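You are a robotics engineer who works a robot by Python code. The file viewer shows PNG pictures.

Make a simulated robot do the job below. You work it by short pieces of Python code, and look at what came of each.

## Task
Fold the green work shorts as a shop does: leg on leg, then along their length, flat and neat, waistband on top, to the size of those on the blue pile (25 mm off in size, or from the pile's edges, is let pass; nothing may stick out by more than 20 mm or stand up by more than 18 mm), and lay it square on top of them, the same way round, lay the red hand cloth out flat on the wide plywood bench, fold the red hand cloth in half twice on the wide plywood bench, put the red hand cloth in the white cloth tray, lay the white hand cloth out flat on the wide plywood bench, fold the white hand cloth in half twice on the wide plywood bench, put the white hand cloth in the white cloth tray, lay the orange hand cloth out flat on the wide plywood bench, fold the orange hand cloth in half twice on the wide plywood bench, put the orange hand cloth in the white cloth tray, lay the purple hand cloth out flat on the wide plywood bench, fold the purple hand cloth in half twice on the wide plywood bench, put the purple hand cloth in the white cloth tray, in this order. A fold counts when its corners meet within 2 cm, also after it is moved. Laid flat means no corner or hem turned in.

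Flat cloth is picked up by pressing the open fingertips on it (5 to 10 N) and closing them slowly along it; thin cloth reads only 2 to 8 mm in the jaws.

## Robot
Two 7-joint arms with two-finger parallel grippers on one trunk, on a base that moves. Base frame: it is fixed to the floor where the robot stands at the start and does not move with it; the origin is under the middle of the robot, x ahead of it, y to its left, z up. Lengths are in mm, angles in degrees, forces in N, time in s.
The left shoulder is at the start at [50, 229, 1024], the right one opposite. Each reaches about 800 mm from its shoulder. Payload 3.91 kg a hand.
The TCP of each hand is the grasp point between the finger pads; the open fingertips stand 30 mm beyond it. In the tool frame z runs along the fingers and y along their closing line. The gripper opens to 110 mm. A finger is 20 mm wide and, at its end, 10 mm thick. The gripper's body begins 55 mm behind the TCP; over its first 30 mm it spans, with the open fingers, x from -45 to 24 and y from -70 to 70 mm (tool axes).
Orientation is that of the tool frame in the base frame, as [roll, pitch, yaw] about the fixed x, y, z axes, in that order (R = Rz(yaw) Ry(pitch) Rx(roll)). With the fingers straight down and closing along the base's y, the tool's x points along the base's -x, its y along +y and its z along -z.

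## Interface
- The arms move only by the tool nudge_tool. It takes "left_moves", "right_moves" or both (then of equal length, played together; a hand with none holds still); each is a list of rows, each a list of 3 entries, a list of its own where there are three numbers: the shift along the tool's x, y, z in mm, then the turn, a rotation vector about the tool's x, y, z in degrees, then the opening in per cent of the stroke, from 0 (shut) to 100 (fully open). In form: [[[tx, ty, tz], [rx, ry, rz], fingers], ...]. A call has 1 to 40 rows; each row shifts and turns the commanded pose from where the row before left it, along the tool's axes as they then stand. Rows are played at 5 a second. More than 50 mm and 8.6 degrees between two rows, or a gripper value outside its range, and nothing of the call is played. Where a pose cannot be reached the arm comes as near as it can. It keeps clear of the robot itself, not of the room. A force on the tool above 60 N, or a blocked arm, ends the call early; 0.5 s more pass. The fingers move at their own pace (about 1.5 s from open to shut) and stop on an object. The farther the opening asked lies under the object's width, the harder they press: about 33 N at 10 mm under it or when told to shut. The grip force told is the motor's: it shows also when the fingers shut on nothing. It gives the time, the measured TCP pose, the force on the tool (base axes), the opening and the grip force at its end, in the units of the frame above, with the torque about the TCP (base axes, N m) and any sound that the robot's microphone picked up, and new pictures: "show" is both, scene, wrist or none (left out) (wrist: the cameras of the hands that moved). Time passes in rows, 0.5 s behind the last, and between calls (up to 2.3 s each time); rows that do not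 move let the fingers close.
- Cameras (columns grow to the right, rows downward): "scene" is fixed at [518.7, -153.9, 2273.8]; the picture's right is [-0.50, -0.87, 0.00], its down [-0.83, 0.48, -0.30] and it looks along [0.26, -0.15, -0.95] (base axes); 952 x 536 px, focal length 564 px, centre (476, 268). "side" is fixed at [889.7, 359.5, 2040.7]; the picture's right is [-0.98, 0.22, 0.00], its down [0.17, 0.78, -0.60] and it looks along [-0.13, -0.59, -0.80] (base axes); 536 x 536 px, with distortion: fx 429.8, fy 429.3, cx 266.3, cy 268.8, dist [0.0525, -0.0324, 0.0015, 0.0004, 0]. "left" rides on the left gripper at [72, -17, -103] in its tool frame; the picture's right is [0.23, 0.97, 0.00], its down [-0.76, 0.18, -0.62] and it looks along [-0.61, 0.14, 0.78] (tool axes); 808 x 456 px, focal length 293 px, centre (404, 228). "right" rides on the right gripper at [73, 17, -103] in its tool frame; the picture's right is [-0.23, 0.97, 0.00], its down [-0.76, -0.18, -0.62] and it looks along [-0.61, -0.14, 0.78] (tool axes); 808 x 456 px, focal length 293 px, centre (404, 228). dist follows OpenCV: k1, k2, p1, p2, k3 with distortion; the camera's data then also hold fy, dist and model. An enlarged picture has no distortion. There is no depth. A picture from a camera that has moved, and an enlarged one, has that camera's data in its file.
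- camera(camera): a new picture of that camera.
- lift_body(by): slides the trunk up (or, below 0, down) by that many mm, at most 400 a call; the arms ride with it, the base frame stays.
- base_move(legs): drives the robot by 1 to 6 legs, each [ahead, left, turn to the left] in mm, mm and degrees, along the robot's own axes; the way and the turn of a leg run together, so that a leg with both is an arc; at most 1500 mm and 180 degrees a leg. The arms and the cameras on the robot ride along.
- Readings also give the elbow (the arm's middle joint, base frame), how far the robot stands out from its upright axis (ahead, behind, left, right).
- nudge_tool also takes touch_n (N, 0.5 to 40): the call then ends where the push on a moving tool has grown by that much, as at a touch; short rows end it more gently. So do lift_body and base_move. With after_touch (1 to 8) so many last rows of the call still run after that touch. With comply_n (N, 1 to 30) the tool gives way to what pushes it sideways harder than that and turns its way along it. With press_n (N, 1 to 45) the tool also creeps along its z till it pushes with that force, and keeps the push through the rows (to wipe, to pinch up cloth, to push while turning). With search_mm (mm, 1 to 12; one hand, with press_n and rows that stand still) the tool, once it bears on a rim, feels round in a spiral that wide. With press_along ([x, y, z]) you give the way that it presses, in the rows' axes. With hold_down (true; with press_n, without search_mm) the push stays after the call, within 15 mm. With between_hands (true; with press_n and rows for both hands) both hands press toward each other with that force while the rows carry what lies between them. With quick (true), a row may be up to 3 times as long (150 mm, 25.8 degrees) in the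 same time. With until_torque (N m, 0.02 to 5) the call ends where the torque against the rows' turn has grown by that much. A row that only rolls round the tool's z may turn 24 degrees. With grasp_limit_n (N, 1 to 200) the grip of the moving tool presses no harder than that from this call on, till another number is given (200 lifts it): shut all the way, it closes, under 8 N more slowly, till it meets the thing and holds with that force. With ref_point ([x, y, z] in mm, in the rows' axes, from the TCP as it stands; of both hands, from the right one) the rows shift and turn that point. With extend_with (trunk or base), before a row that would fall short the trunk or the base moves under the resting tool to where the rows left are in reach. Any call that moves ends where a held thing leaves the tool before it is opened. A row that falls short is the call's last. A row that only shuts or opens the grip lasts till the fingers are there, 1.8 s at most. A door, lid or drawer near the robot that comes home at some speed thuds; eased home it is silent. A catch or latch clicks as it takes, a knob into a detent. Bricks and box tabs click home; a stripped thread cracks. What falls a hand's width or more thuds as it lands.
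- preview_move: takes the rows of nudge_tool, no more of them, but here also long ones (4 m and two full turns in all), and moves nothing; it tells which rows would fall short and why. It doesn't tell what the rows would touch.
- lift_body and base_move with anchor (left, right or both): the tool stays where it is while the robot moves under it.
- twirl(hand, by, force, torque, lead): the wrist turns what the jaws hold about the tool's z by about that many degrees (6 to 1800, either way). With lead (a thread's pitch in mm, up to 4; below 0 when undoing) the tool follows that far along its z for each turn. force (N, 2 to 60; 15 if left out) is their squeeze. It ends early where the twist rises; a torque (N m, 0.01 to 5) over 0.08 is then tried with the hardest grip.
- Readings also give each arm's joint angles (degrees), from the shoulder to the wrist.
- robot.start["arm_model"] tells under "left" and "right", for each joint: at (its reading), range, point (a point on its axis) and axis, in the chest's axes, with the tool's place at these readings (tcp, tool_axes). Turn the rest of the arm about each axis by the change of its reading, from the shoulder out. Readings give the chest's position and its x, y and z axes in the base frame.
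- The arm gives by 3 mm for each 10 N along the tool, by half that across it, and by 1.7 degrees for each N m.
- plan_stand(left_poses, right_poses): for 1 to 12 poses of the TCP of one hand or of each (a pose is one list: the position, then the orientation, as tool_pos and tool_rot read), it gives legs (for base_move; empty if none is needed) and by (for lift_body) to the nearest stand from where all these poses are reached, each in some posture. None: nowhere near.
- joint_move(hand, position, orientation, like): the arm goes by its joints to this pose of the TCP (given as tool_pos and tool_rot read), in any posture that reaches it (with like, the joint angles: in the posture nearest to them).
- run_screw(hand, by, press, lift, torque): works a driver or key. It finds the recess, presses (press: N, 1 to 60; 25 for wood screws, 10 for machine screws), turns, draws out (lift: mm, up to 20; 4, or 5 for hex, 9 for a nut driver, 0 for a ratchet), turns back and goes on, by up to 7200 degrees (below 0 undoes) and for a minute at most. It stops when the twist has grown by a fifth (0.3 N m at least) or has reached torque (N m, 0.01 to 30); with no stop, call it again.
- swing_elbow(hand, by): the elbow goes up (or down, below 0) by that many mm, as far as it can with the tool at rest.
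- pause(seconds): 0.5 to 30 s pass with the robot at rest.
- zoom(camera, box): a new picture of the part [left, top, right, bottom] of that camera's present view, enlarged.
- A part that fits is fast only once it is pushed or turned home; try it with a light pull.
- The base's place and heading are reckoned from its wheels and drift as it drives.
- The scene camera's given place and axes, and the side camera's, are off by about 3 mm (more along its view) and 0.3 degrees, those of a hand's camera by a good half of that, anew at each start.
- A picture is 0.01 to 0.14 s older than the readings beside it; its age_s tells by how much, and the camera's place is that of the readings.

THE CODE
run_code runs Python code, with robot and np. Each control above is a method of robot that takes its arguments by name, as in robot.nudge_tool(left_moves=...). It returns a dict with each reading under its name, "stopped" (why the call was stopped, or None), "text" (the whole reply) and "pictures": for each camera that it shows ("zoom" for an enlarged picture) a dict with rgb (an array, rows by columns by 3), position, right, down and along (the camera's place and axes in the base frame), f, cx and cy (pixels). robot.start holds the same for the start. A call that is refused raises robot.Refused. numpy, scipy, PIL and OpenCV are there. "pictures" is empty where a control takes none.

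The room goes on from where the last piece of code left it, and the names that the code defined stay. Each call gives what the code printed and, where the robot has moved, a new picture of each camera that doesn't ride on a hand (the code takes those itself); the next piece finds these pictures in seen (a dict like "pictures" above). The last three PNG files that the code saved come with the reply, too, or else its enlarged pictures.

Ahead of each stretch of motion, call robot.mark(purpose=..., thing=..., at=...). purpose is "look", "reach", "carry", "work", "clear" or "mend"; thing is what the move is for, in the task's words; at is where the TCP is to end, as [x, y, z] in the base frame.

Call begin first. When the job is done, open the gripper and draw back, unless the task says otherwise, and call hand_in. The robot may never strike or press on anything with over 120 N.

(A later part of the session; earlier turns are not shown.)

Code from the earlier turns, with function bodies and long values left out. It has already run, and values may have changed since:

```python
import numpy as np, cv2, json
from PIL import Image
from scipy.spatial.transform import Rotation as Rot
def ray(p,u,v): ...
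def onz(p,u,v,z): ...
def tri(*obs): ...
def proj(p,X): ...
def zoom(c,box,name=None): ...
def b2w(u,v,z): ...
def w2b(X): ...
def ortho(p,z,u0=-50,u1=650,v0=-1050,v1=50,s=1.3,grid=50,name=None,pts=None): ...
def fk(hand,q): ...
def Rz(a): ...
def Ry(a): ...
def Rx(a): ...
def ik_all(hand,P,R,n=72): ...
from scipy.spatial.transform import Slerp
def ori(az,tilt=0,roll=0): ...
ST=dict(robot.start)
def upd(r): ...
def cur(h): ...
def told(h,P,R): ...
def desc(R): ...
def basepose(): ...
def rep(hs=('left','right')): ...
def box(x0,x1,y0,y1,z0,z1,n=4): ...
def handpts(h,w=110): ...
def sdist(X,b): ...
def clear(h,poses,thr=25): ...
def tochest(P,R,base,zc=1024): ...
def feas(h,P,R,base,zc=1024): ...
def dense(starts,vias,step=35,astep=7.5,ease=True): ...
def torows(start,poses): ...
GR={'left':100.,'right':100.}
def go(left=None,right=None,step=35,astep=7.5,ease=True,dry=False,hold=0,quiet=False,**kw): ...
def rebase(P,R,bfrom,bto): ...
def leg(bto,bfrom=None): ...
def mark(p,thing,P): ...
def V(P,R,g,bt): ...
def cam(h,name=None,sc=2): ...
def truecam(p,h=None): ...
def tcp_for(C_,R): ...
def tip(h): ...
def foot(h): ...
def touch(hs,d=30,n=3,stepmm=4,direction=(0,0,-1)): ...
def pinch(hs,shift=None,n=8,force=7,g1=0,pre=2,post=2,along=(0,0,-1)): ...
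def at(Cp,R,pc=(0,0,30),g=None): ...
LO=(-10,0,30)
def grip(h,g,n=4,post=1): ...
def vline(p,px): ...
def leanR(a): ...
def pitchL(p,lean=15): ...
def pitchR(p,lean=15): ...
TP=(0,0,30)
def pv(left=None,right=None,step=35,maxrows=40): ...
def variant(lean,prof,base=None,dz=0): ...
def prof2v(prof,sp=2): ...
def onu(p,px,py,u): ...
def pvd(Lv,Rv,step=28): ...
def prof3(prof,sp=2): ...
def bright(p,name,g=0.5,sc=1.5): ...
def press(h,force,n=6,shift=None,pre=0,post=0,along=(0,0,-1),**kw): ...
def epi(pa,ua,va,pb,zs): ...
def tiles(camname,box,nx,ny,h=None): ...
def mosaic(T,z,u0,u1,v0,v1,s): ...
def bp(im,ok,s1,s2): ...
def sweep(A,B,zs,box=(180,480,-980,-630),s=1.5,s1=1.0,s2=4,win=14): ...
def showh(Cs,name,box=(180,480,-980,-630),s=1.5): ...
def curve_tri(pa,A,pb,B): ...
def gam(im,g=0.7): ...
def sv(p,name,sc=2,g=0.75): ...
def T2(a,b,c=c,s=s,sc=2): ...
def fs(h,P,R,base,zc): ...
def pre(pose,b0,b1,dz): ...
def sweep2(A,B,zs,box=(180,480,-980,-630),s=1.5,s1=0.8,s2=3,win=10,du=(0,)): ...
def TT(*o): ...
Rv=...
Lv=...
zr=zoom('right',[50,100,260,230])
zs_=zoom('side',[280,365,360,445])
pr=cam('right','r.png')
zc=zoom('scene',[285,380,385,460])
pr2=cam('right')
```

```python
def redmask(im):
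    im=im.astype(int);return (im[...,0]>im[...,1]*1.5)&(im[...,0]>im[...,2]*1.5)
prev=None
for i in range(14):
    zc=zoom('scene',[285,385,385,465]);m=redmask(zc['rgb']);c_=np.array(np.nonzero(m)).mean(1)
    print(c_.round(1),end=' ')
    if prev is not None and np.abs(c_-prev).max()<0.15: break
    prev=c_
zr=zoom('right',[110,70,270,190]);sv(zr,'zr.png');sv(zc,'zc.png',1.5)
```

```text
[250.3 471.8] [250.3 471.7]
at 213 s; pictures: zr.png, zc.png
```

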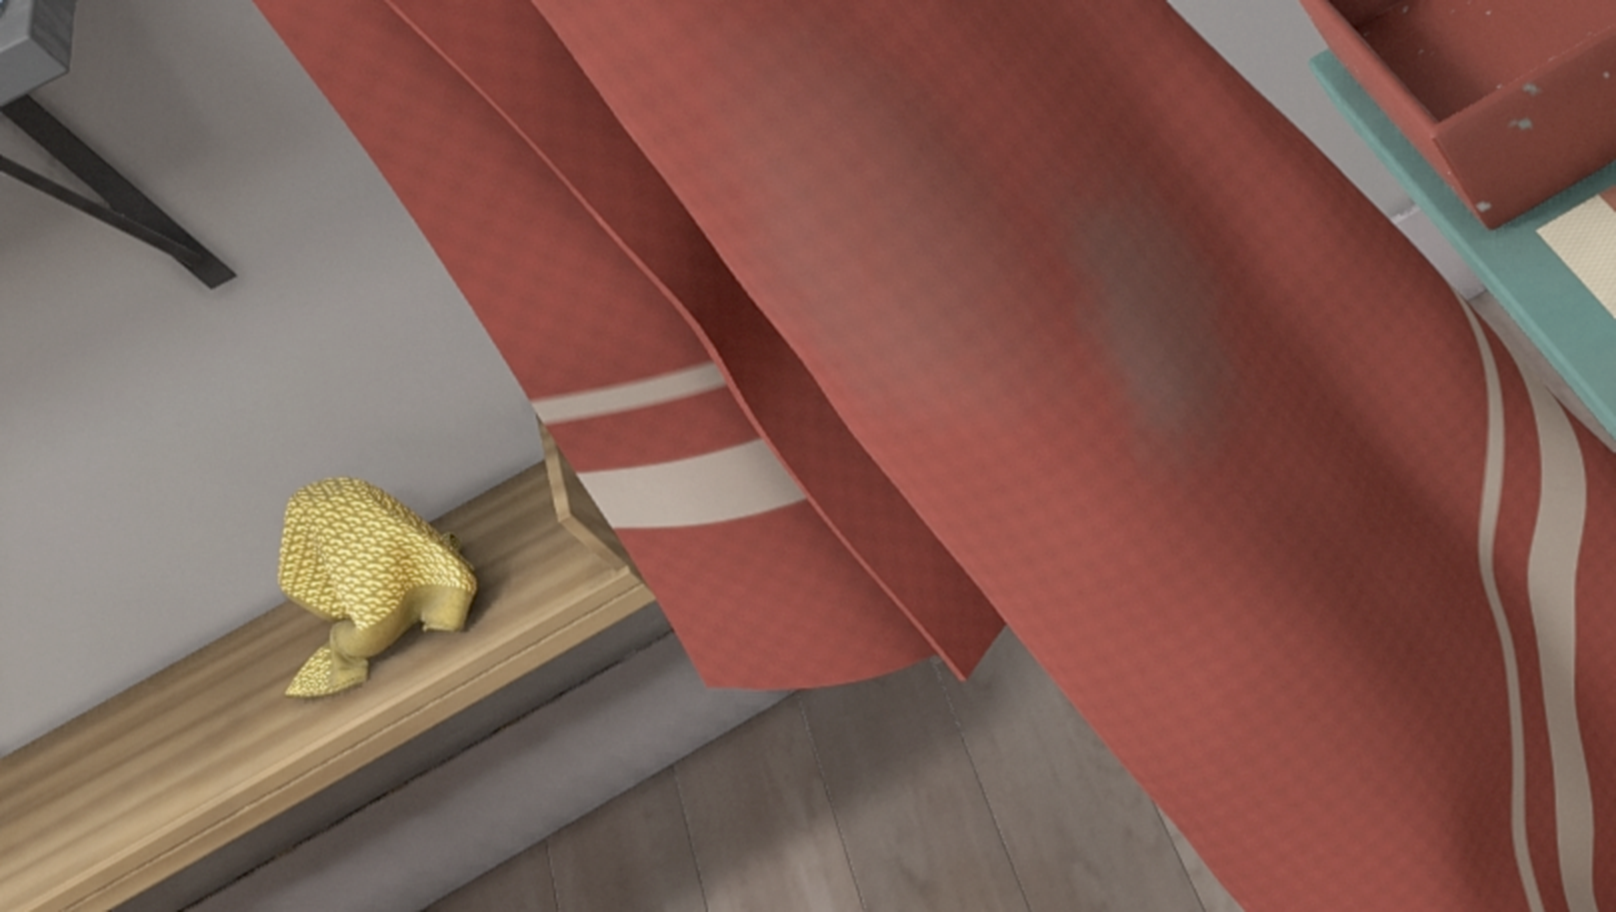

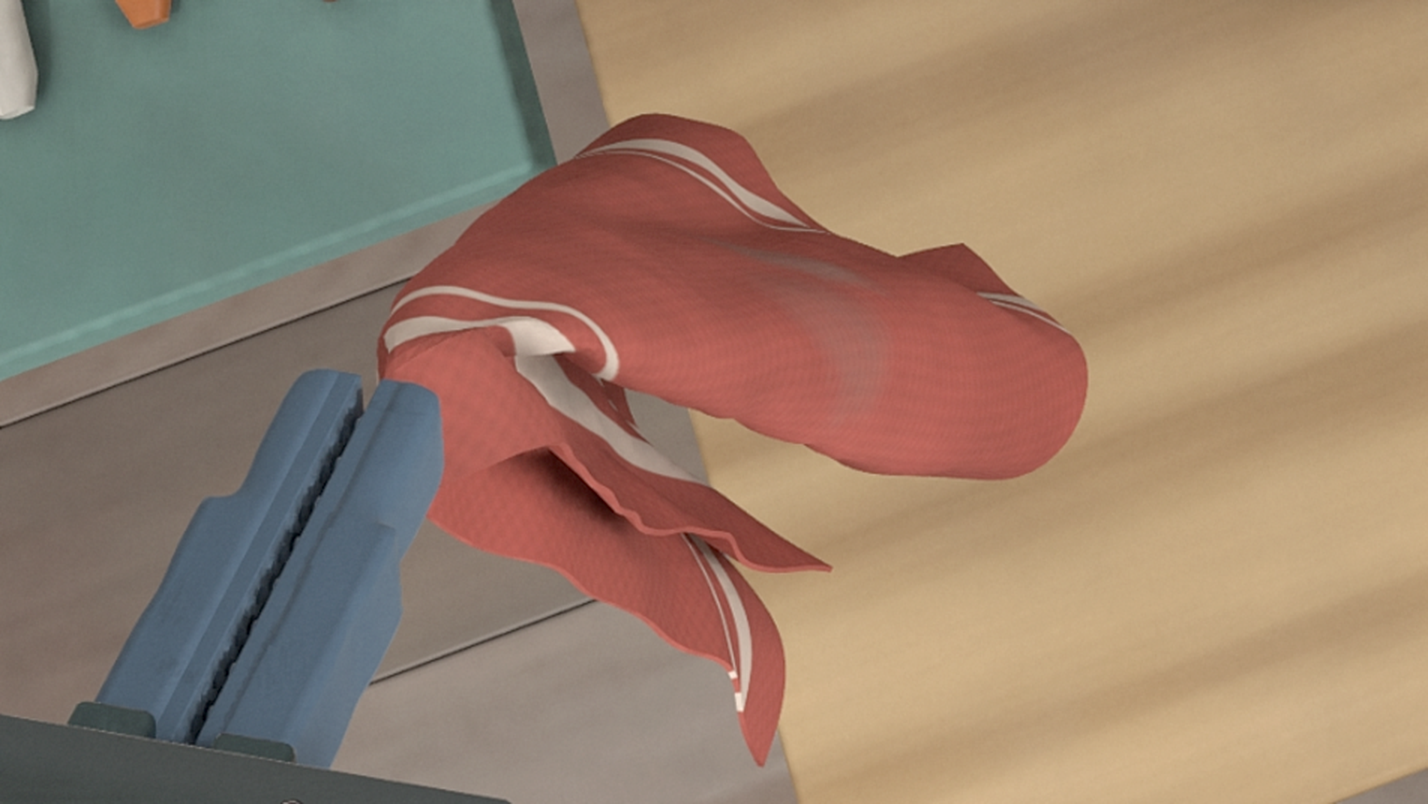

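```python
zrt=truecam(zr,'right');pr=cam('right');tr=truecam(pr,'right')
def T3(*o):
    X,e=tri(*[(p,x/sc,y/sc) for p,x,y,sc in o]);return w2b(X).round(1),e
B=T3((zrt,963,680,2),(zc,832,569,1.5));Cc=T3((zrt,708,687,2),(zc,761,767,1.5));print('B',B,'C',Cc)
PA=cur('left')[0]+cur('left')[1]@LO;print('grip A',PA,np.linalg.norm(PA-B[0]),np.linalg.norm(PA-Cc[0]))
curve_tri(zrt,[(x/2,y/2) for x,y in[(880,585),(808,497),(700,325),(570,185),(390,3)]],zc,[(x/1.5,y/1.5) for x,y in[(832,569),(790,572),(750,569),(725,545),(690,533),(645,530),(600,490),(552,448)]])
curve_tri(zrt,[(x/2,y/2) for x,y in[(1005,627)]],zc,[(x/1.5,y/1.5) for x,y in[(832,569),(770,528),(712,487),(660,452),(635,425)]])
Image.fromarray(pr['rgb']).resize((1616,912)).save('r.png')
```

```text
B (array([  71.8,  -81.9, 1071.6]), [4.1, 4.1]) C (array([  39.5,  -59.9, 1079.2]), [4.5, 4.5])
grip A [  95.1  -69.9 1309.3] 239.1045869067897 236.89865234556518
(440.0, 292.5) [  72.2  -85.2 1090.7] 4.4
(404.0, 248.5) [  72.8  -87.9 1106.5] 0.8
(350.0, 162.5) [  76.6  -78.  1127.5] 0.0
(285.0, 92.5) [  77.9  -80.3 1148.6] 0.0
(195.0, 1.5) [  78.6  -84.1 1173.2] 0.0
(502.5, 313.5) [  77.3  -79.6 1073. ] 0.2
at 213 s; pictures: r.png
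```

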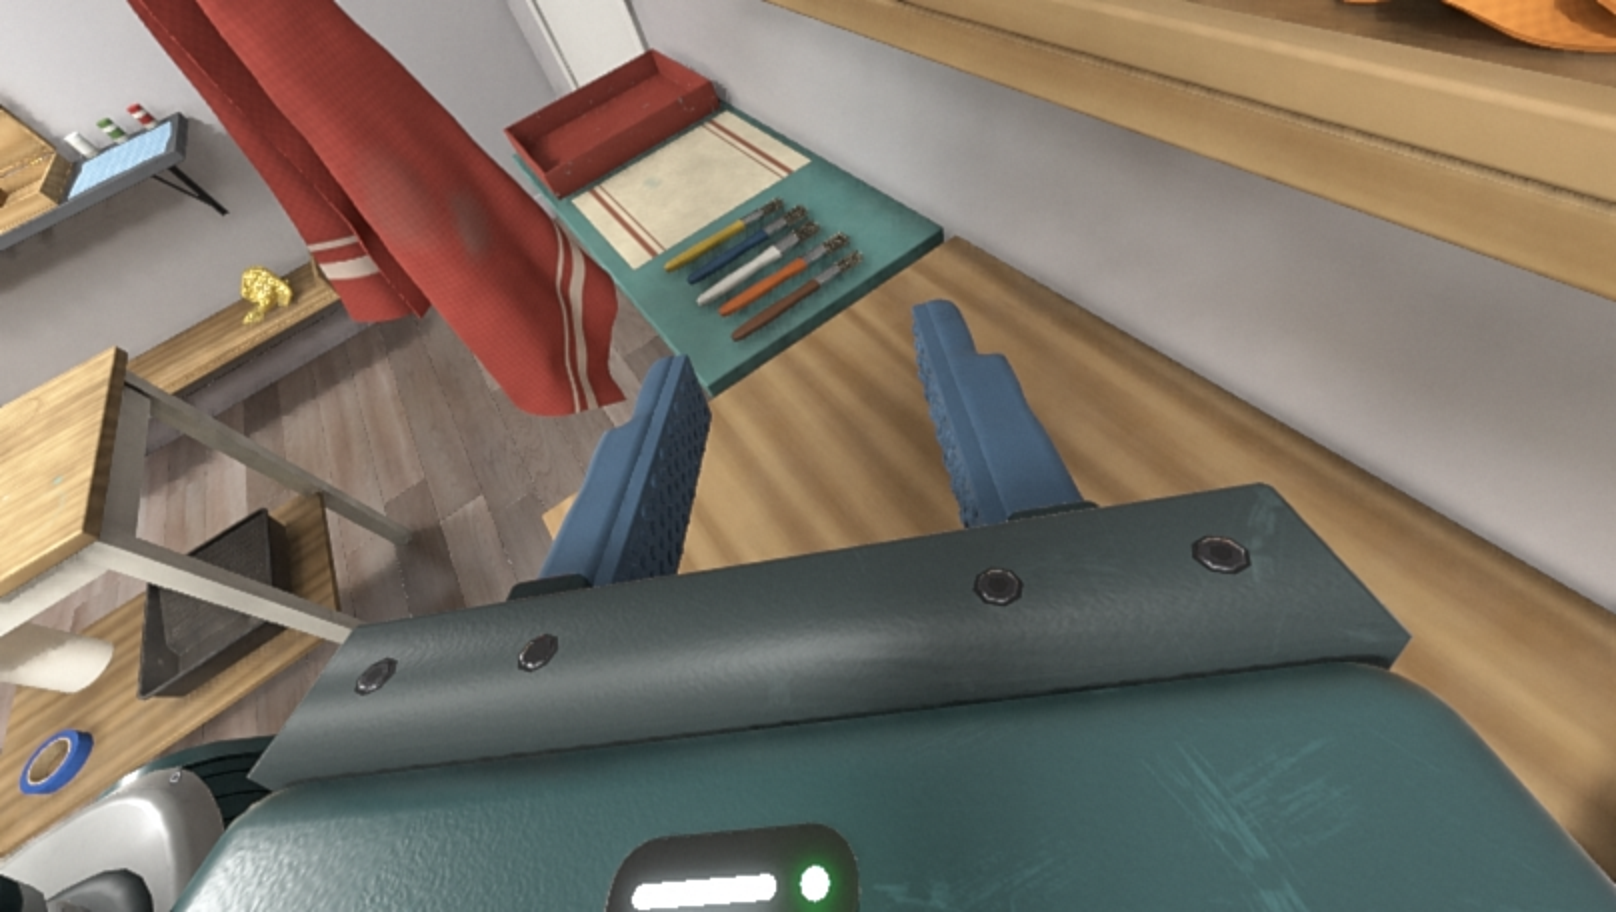

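```python
print(ori(0,50,90)[:,0],ori(0,50,-90)[:,0])
def smooth(left=None,right=None,N=10,dry=False,**kw):
    """straight move with a triangular speed profile over N rows (no swing)"""
    vi={h:v for h,v in(('left',left),('right',right)) if v is not None}
    t=np.arange(1,N+1)/N;s=np.where(t<0.5,2*t*t,1-2*(1-t)**2)
    rows={};DD={}
    for h,(P,R,g) in vi.items():
        P0,R0=cur(h);P=P0 if P is None else P;R=R0 if R is None else R;g=GR[h] if g is None else g
        Rs=Slerp([0,1],Rot.from_matrix([R0,R]))(np.clip(s,0,1)).as_matrix()
        DD[h]=[(P0+(np.asarray(P)-P0)*a,Rs[i],GR[h]+(g-GR[h])*min(1,(i+1)/N*1.3)) for i,a in enumerate(s)]
        rows[h+'_moves']=torows((P0,R0),DD[h])
    if dry:
        print({h:clear(h,DD[h]) for h in DD});print(robot.preview_move(**rows)['text']);return DD
    r=upd(robot.nudge_tool(**rows,**kw))
    for h in DD: GR[h]=DD[h][-1][2]
    rep(list(DD));return r
d=np.array([125,-70,0]);Bn=B[0]+d
dirv=lambda a:np.array([np.cos(np.radians(a)),np.sin(np.radians(a)),0])
Lp=(cur('left')[0]+d,None,None);Rp=at(Bn-dirv(40)*45+[0,0,20],ori(40,80),TP,36)
smooth(Lp,Rp,dry=True)
b=basepose()
for n,h,p in [('grasp','right',at(Bn+dirv(40)*24+[0,0,11],ori(40,80))),('spread','right',at((205,-365,1200),ori(10,55,-90))),('spread+','right',at((205,-365,1200),ori(10,55,90))),('in','right',at((340,-365,1060),ori(10,65,-90))),('end','right',at((60,-365,806),ori(10,55,-90))),('end+','right',at((60,-365,806),ori(10,55,90)))]: print(n,feas(h,p[0],p[1],b,1200))
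```

```text
[ 0. -1.  0.] [0. 1. 0.]
{'left': {}, 'right': {}}
right hand would fall short: row 8, 9, 10 (row 8: joint 5 at its end (1 is at the shoulder); short by 14.0 mm and 2.0 degrees; another posture of the arm reaches the last pose; with extend_with the robot looks for a place from which the rows are in reach)
grasp d=332 margin 49 sw 80 q [  73.   27.  -89.  122.   -3.  -56. -100.] elbow [  56. -576. 1115.] n=16
spread d=282 margin 40 sw 100 q [ 123.   52.  -96.  132. -115.   74.  -13.] elbow [ -42. -688. 1310.] n=24
spread+ d=282 margin 40 sw 100 q [123.  52. -96. 132.  65. -74. -13.] elbow [ -42. -688. 1310.] n=24
in d=369 margin 43 sw 40 q [ 39.  27. -33. 113.  13. -72. 124.] elbow [ -28. -585.  990.] n=24
end d=292 margin 34 sw 10 q [-31.  27. -31. 130. -32. -45. 135.] elbow [-347. -590.  950.] n=29
end+ d=292 margin 53 sw 40 q [ -8.  46. -59. 130. -37. -61. -16.] elbow [-236. -670.  974.] n=29
at 213 s; pictures: scene, side
```

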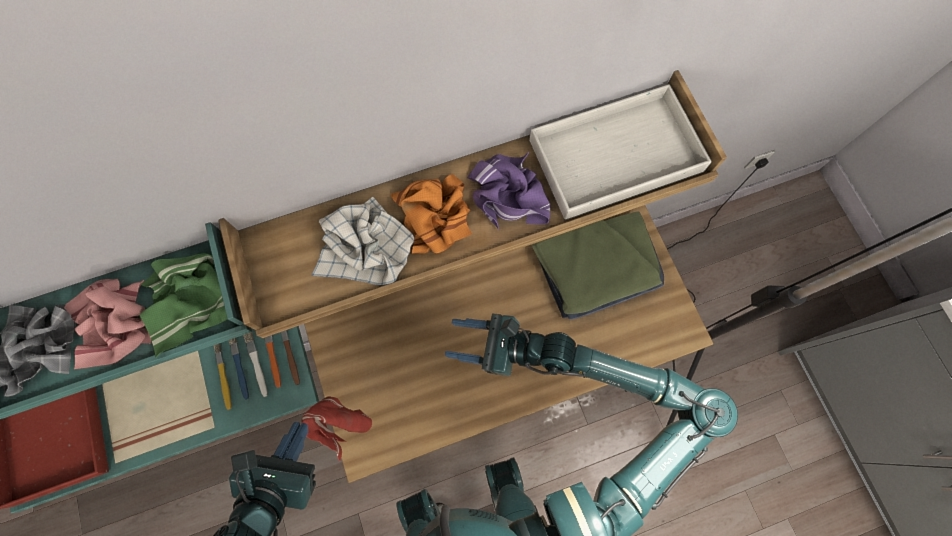

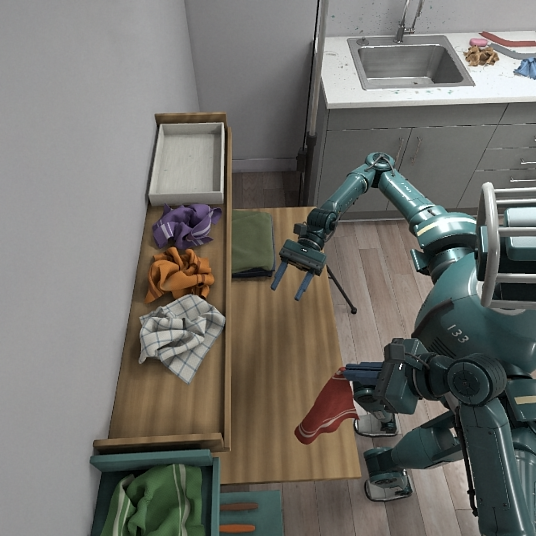

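```python
PL,RL=cur('left');rot=26
PA2=PA+np.array([120,-55,40]);RL2=Rz(rot)@RL;Lp=at(PA2,RL2,LO)
Bn=PA2+Rz(rot)@(B[0]-PA);print(Bn)
Rp=at(Bn-dirv(62)*50+[0,0,22],ori(62,80),TP,36)
smooth(Lp,Rp,dry=True)
Rv=[Rp,at(Bn+dirv(62)*24+[0,0,11],ori(62,80),TP,36),at((200,-250,1130),ori(45,70,-35)),at((205,-365,1200),ori(15,55,-90)),at((340,-365,1060),ori(15,65,-90)),at((60,-365,806),ori(15,55,-90))]
D=go(right=Rv,dry=True)
```

```text
[ 199.4 -145.9 1111.6]
{'left': {}, 'right': {}}
every row is in reach
rows 39 {'right': {('fing', 'shelf'): (2, 24), ('fing', 'lip'): (2, 24), ('body', 'lip'): (14, 26), ('body', 'shelf'): (14, 26), ('fing', 'bench'): (-14, 37), ('body', 'bench'): (17, 37)}}
right hand would fall short: row 30, 31, 32, 33, 34, 35, 36, 37, 38, 39 (row 30: joint 5 at its end (1 is at the shoulder); short by 11.0 mm and 0.0 degrees; another posture of the arm reaches the last pose; with extend_with the robot looks for a place from which the rows are in reach)
at 213 s; pictures: scene, side
```

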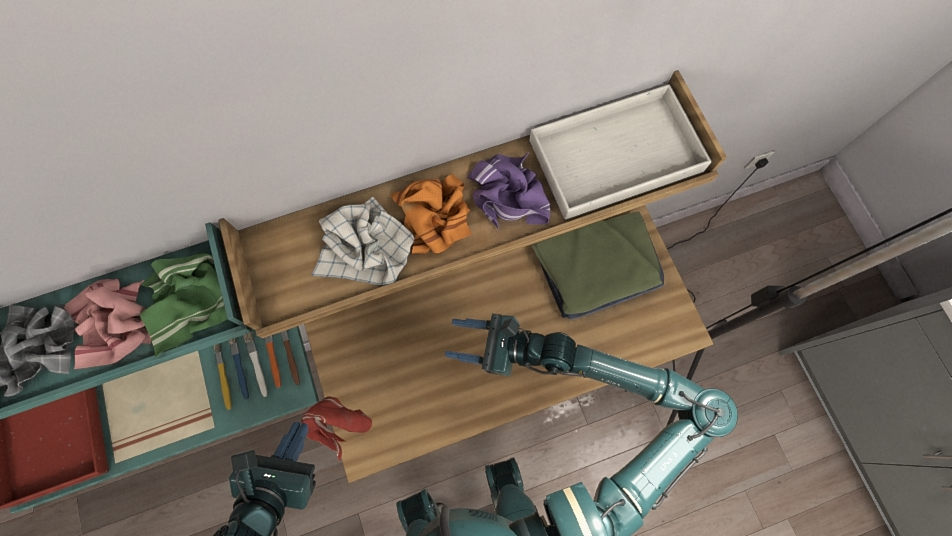

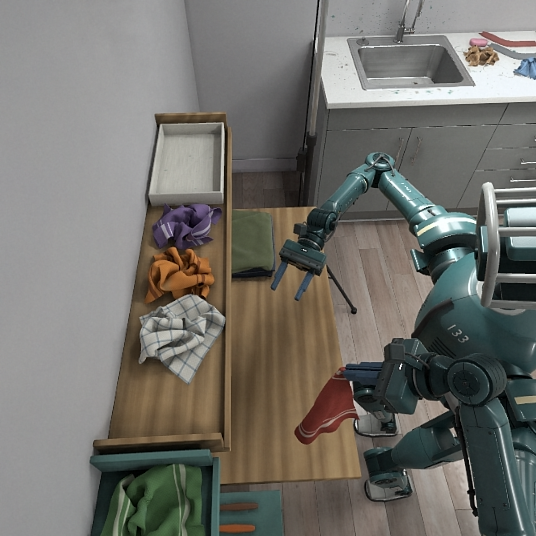

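```python
for az,t_in,t_end in [(15,50,30),(25,50,30),(30,55,35),(25,45,20)]:
    Rv=[Rp,at(Bn+dirv(62)*24+[0,0,11],ori(62,80),TP,36),at((200,-250,1130),ori(45,65,-35)),at((205,-365,1130),ori(az,45,-90)),at((315,-365,1060),ori(az,t_in,-90)),at((60,-365,812),ori(az,t_end,-90),TP,0)]
    print(az,t_in,t_end);D=go(right=Rv,dry=True)
Lv=[Lp,at((215,-135,1250),ori(-20,40),LO),at((205,-135,1130),ori(-40,35),LO),at((315,-135,1060),ori(-40,45),LO),at((60,-135,803),ori(-40,35),LO)]
D=go(Lv,dry=True)
```

```text
15 50 30
rows 40 {'right': {('fing', 'shelf'): (23, 26), ('fing', 'lip'): (23, 26), ('body', 'shelf'): (11, 27), ('body', 'lip'): (11, 27), ('fing', 'bench'): (7, 39)}}
every row is in reach
25 50 30
rows 40 {'right': {('fing', 'shelf'): (21, 26), ('fing', 'lip'): (21, 26), ('body', 'shelf'): (3, 27), ('body', 'lip'): (3, 27), ('fing', 'bench'): (7, 39)}}
every row is in reach
30 55 35
rows 40 {'right': {('fing', 'shelf'): (22, 26), ('fing', 'lip'): (22, 26), ('body', 'shelf'): (7, 27), ('body', 'lip'): (7, 27), ('fing', 'bench'): (6, 39)}}
right hand would fall short: row 39, 40 (row 39: joint 5 at its end (1 is at the shoulder); short by 8.0 mm and 0.0 degrees; another posture of the arm reaches the last pose; with extend_with the robot looks for a place from which the rows are in reach)
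25 45 20
rows 40 {'right': {('fing', 'shelf'): (18, 26), ('fing', 'lip'): (18, 26), ('body', 'shelf'): (-1, 28), ('body', 'lip'): (-6, 27), ('fing', 'bench'): (9, 39)}}
every row is in reach
rows 31 {'left': {('body', 'lip'): (-6, 16), ('body', 'shelf'): (-6, 17), ('fing', 'bench'): (3, 30)}}
every row is in reach
at 213 s; pictures: scene, side
```

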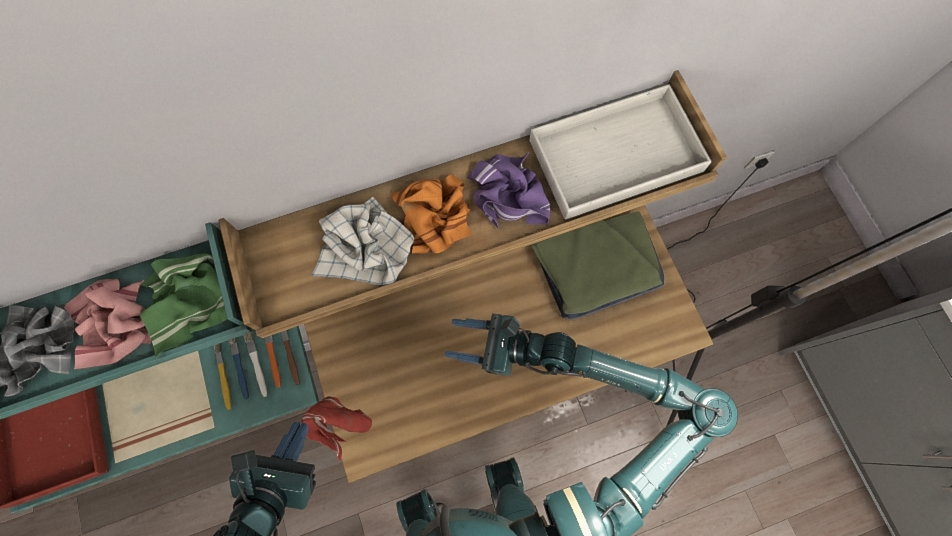

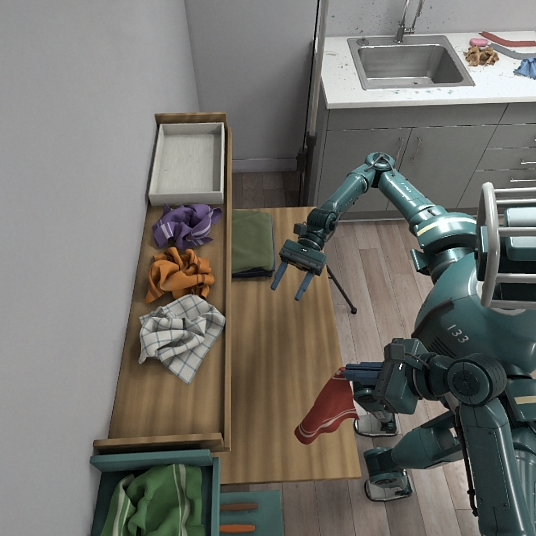

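```python
mark('reach','red hand cloth',Rp[0])
r=smooth(Lp,Rp,N=10)
def settle(box,mask=redmask,camn='scene',n=8):
    prev=None
    for i in range(n):
        z=zoom(camn,box);m=mask(z['rgb']);c_=np.array(np.nonzero(m)).mean(1);print(c_.round(1),end=' ')
        if prev is not None and np.abs(c_-prev).max()<0.5: break
        prev=c_
    return z
cpx=proj(seen['scene'],b2w(*Bn));print(cpx)
zc=settle([cpx[0]-60,cpx[1]-45,cpx[0]+40,cpx[1]+35]);sv(zc,'zc.png',1.5)
pr=cam('right','r.png')
```

```text
t 215.7 stopped None base [-270.4 -228.8    0.6] chest z 1199.5
  left [ 199.8 -124.1 1377.3] [-2.2 47.7  0. ] w 1.9 gf 32.6 F [-0.8 -0.3 -1.6] q [127.  33. -76.  98. -97.  97.  62.] elb [  -8.  152. 1366.]
  right [ 161.7 -215.6 1138.3] [61.8 79.8  0.2] w 40.0 gf 0.1 F [-0.7  0.6  0.7] q [  66.   43.  -70.  127. -140.   29.   38.] elb [   2. -655. 1108.]
[356.3 370.7]
[168.5 441.9] [168.4 442.6] [170.8 442.9] [170.9 442.4] [170.8 443.1] [170.9 441.6] [170.9 442.5] [170.8 442.4]
at 217 s; pictures: scene, side, zc.png, r.png
```

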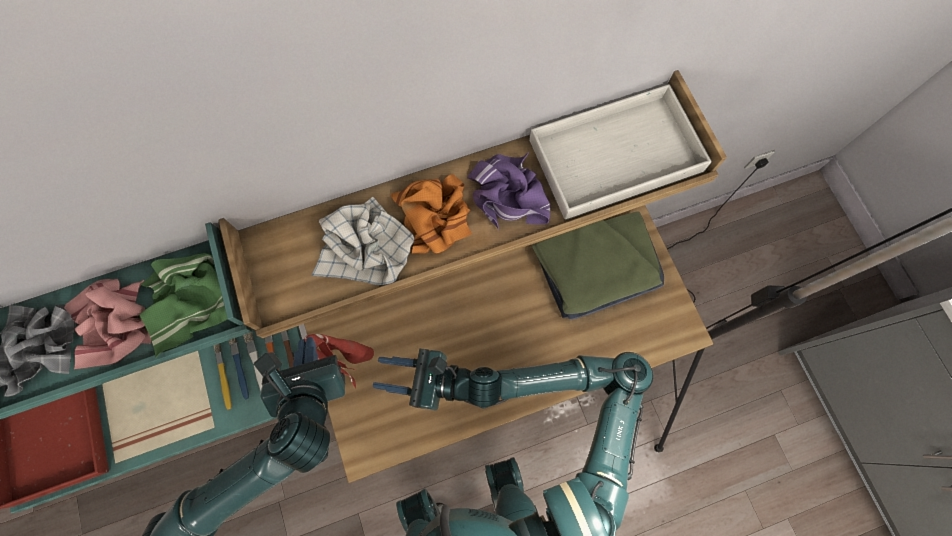

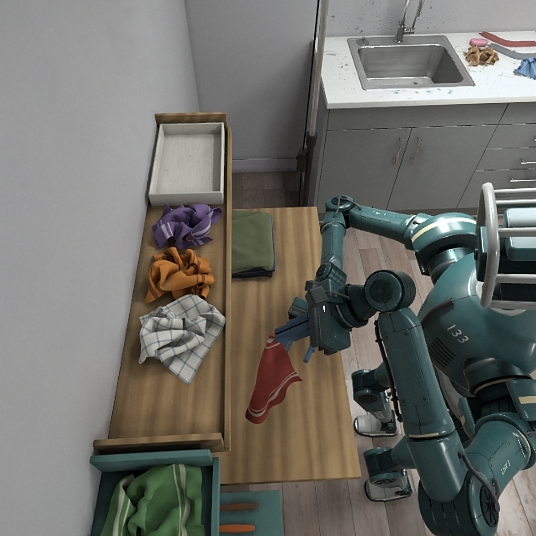

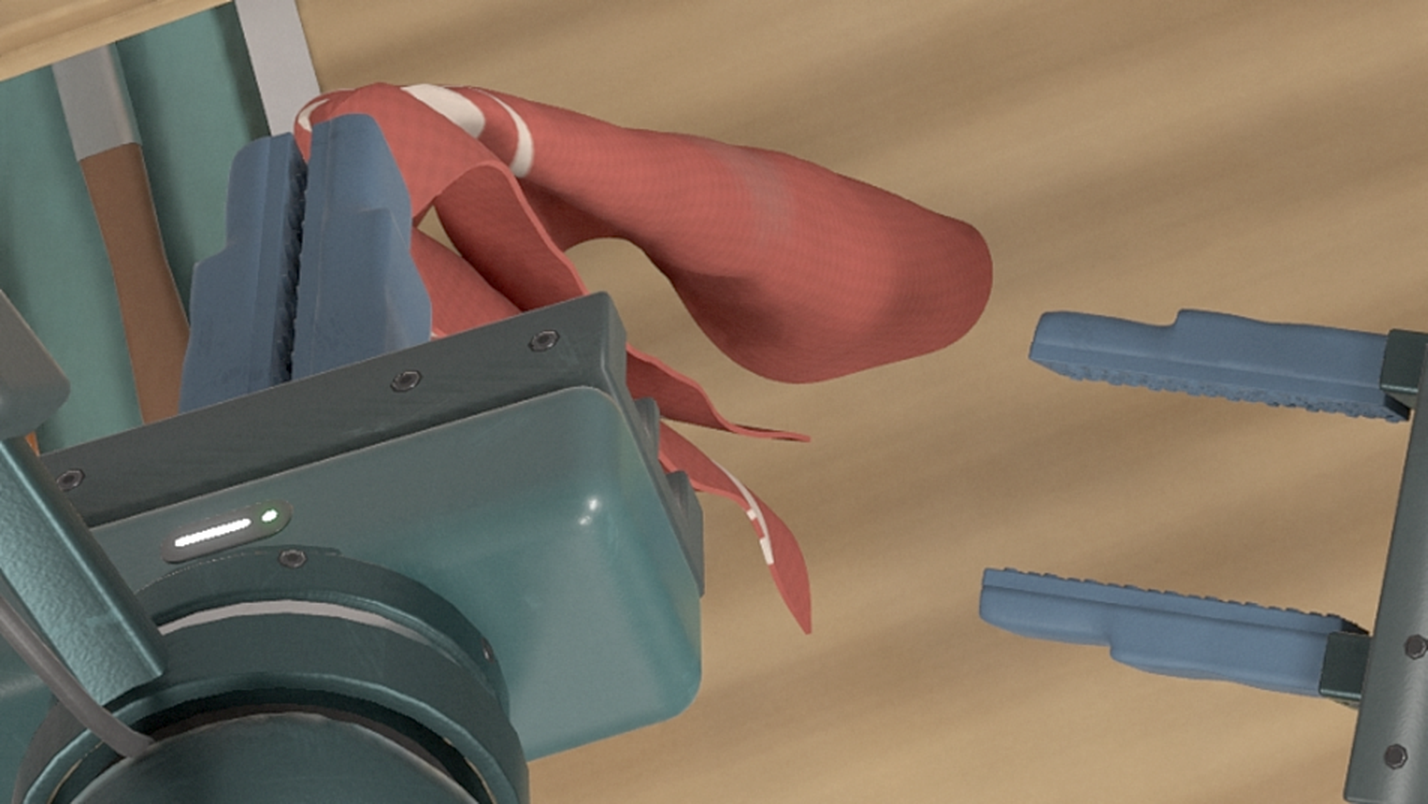

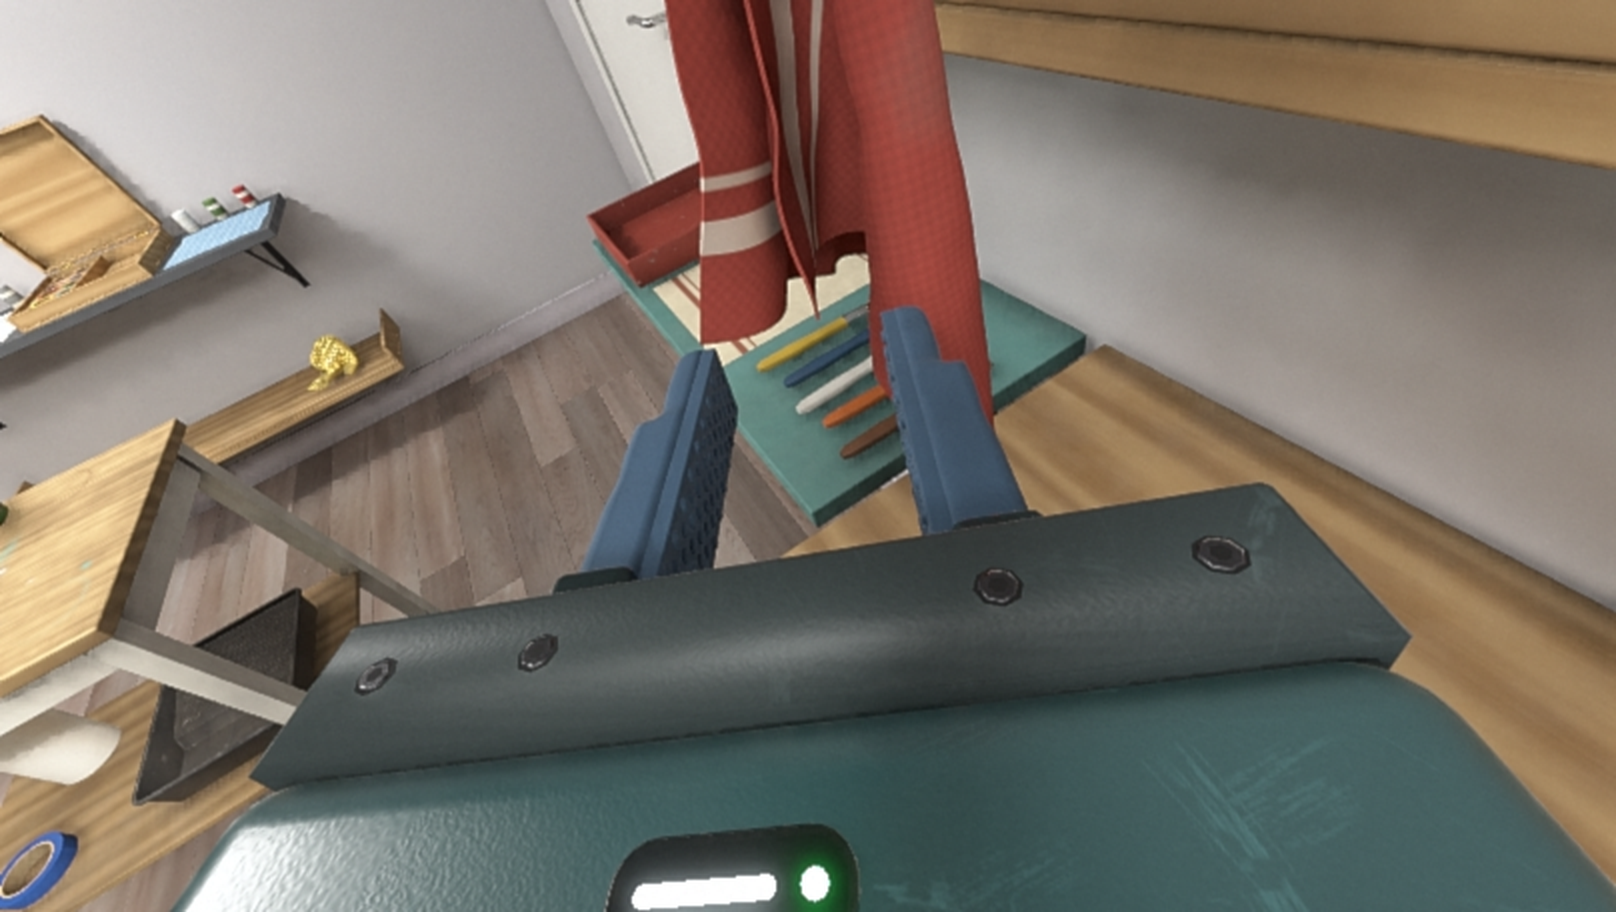

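```python
def fixcam(p,X,px):
    """shift a fixed camera's principal point so that bench point(s) X project to px"""
    q=dict(p);X=np.atleast_2d(X);d=np.mean(np.atleast_2d(px)-np.array([proj(p,b2w(*x)) for x in X]),0);q['cx']=p['cx']+d[0];q['cy']=p['cy']+d[1];print('shift px',d.round(1));return q
P,R=cur('right');w=ST['right_gripper_width']
tips=[P+R@[10,s*w/2,30] for s in(1,-1)];print([proj(zc,b2w(*t))*1.5 for t in tips])
zc2=fixcam(zc,tips,[(1030/1.5,358/1.5),(981/1.5,585/1.5)])
tr=truecam(pr,'right')
B=T3((tr,818,318,2),(zc2,810,439,1.5));Cc=T3((tr,701,343,2),(zc2,810,634,1.5));print(B,Cc,'in tool',R.T@(B[0]-P),R.T@(Cc[0]-P))
```

```text
[array([1039.7,  368.3]), array([1000.4,  570.5])]
shift px [-9.7  1.4]
(array([ 199.5, -148.2, 1112.6]), [2.0, 2.0]) (array([ 161. , -138.9, 1120. ]), [1.8, 1.8]) in tool [-11.6   1.6  80.6] [ -6.2 -36.8  69.5]
at 217 s; pictures: none, as the robot has not moved
```

```python
Pt=P+R@[-2.5,1.6,75.5]
mark('reach','red hand cloth',Pt)
r=go(right=[(P+R@[-2.5,1.6,40],R,27),(Pt,R,27)],step=[25,15],quiet=True)
zr=zoom('right',[320,60,490,230]);sv(zr,'zr.png')
zc=zoom('scene',[cpx[0]-60,cpx[1]-45,cpx[0]+40,cpx[1]+35]);sv(zc,'zc.png',1.5)
```

```text
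{"right joints allow a turn about the tool's z of": [190.0, -240.0]}
at 219 s; pictures: scene, side, zr.png, zc.png
```

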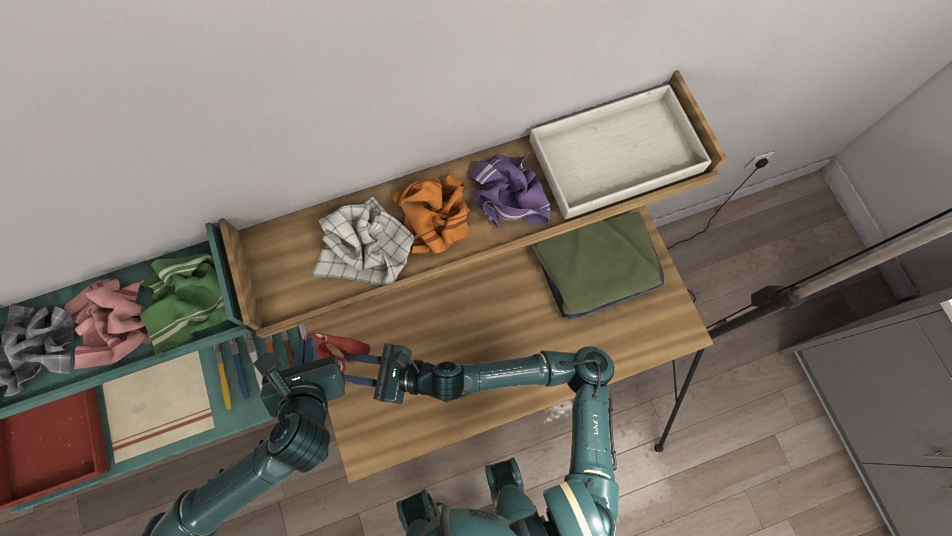

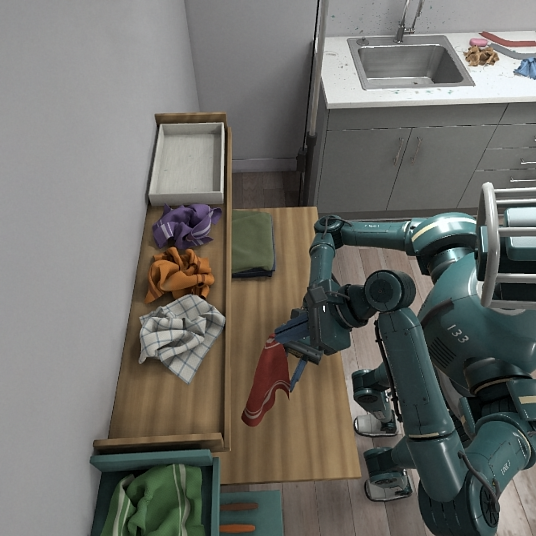

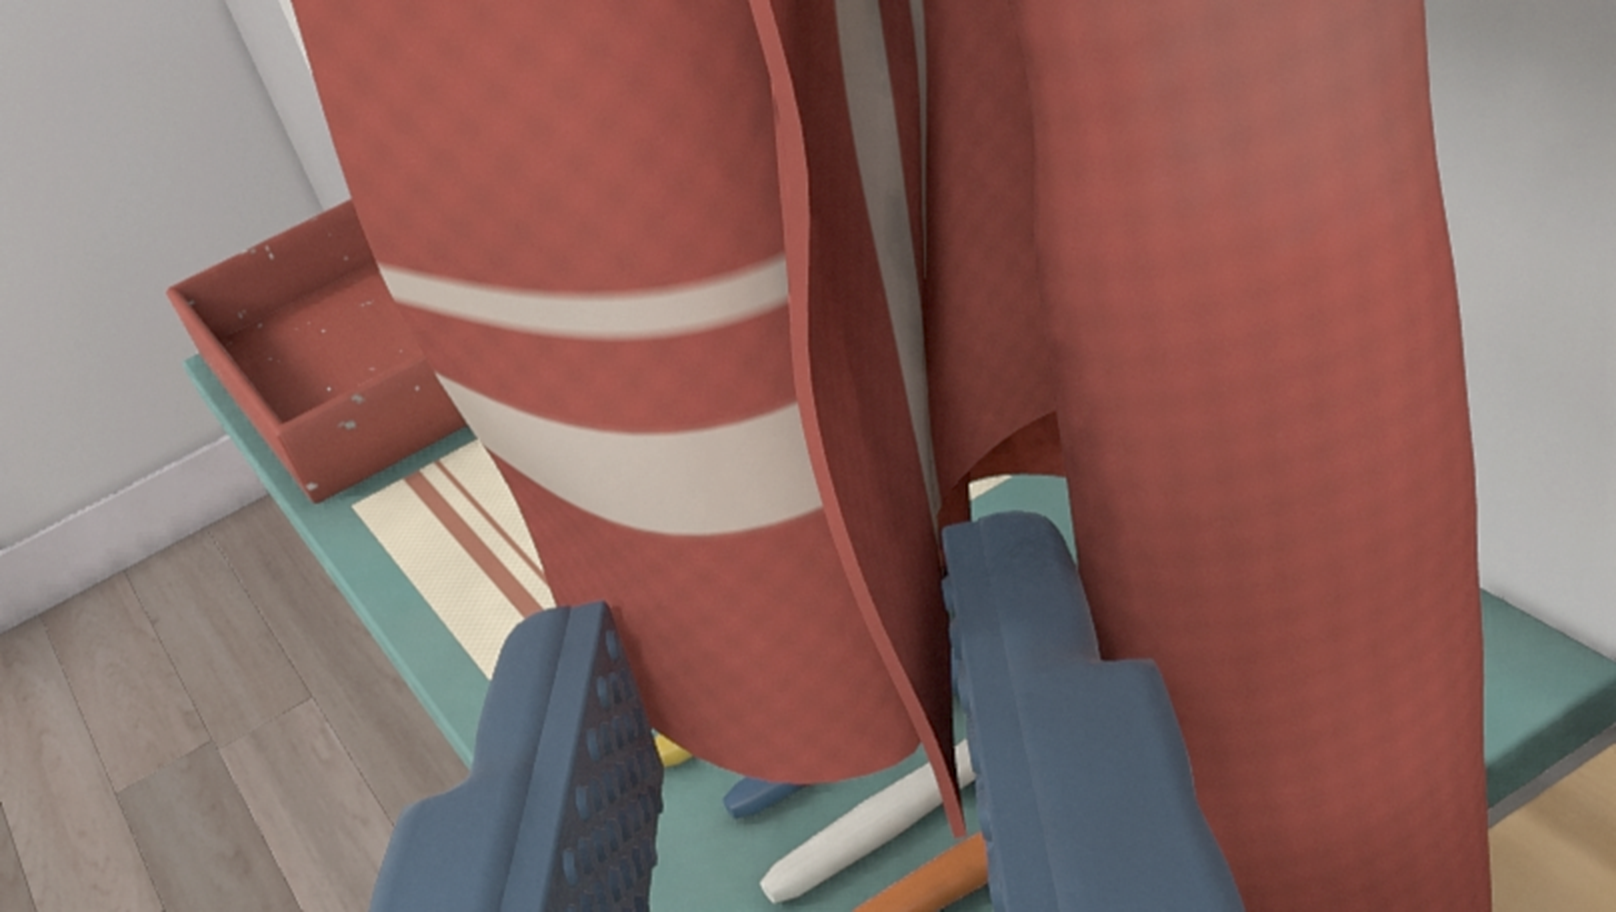

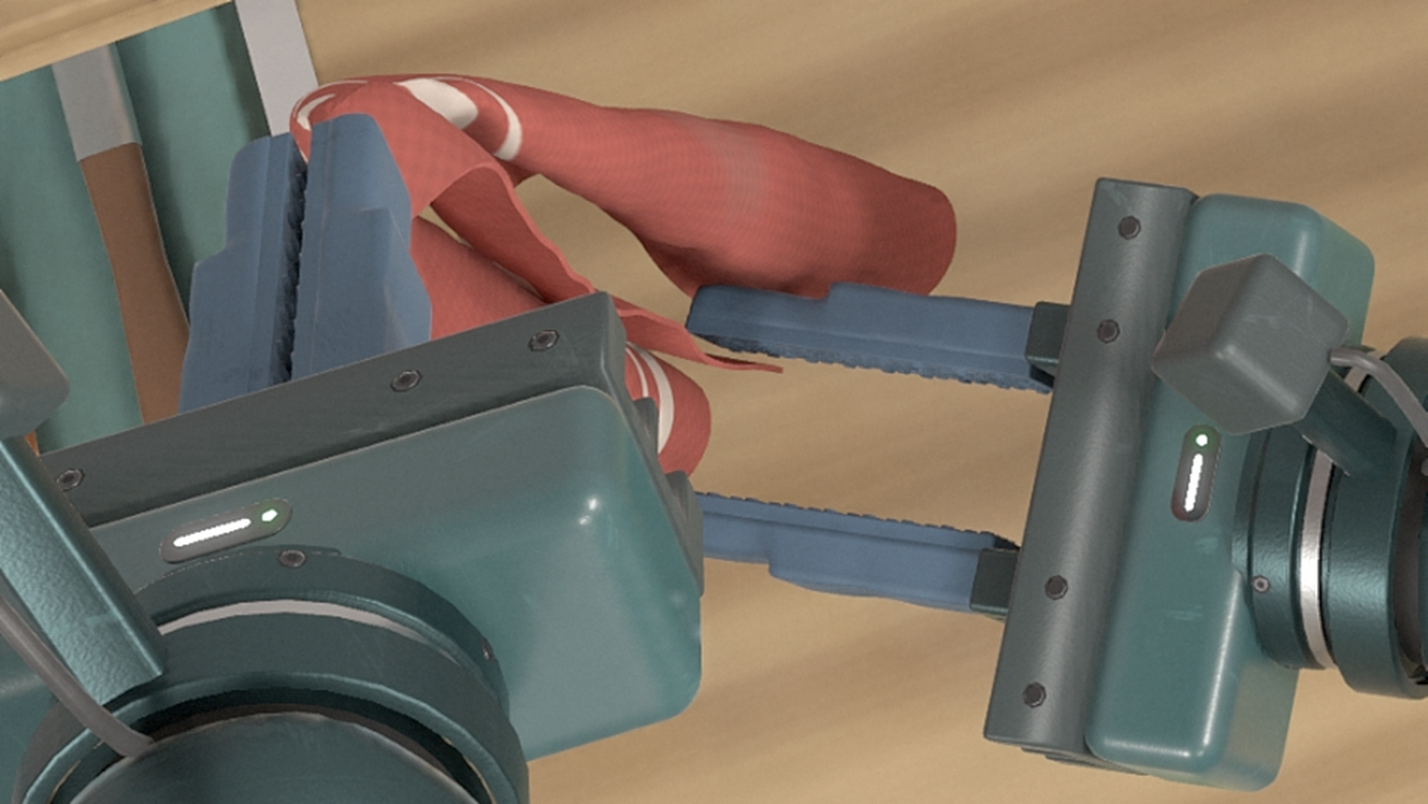

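```python
r=upd(robot.nudge_tool(right_moves=[[[0,2.5,-2],[0,0,0],18],[[0,2.5,-2],[0,0,0],0],[[0,1.5,0],[0,0,0],0],[[0,0,0],[0,0,0],0]]));GR['right']=0;rep(['right'])
zr=zoom('right',[320,60,490,230]);sv(zr,'zr.png')
zc=zoom('scene',[cpx[0]-60,cpx[1]-45,cpx[0]+40,cpx[1]+35]);sv(zc,'zc.png',1.5)
```

```text
t 220.0 stopped None base [-270.4 -228.9    0.6] chest z 1200.7
  right [ 201.5 -157.9 1123.6] [61.9 79.9  0.2] w 3.3 gf 15.7 F [-0.3  0.6  0.6] q [  66.   31.  -72.  114. -143.   28.   36.] elb [  36. -597. 1096.]
at 221 s; pictures: scene, side, zr.png, zc.png
```

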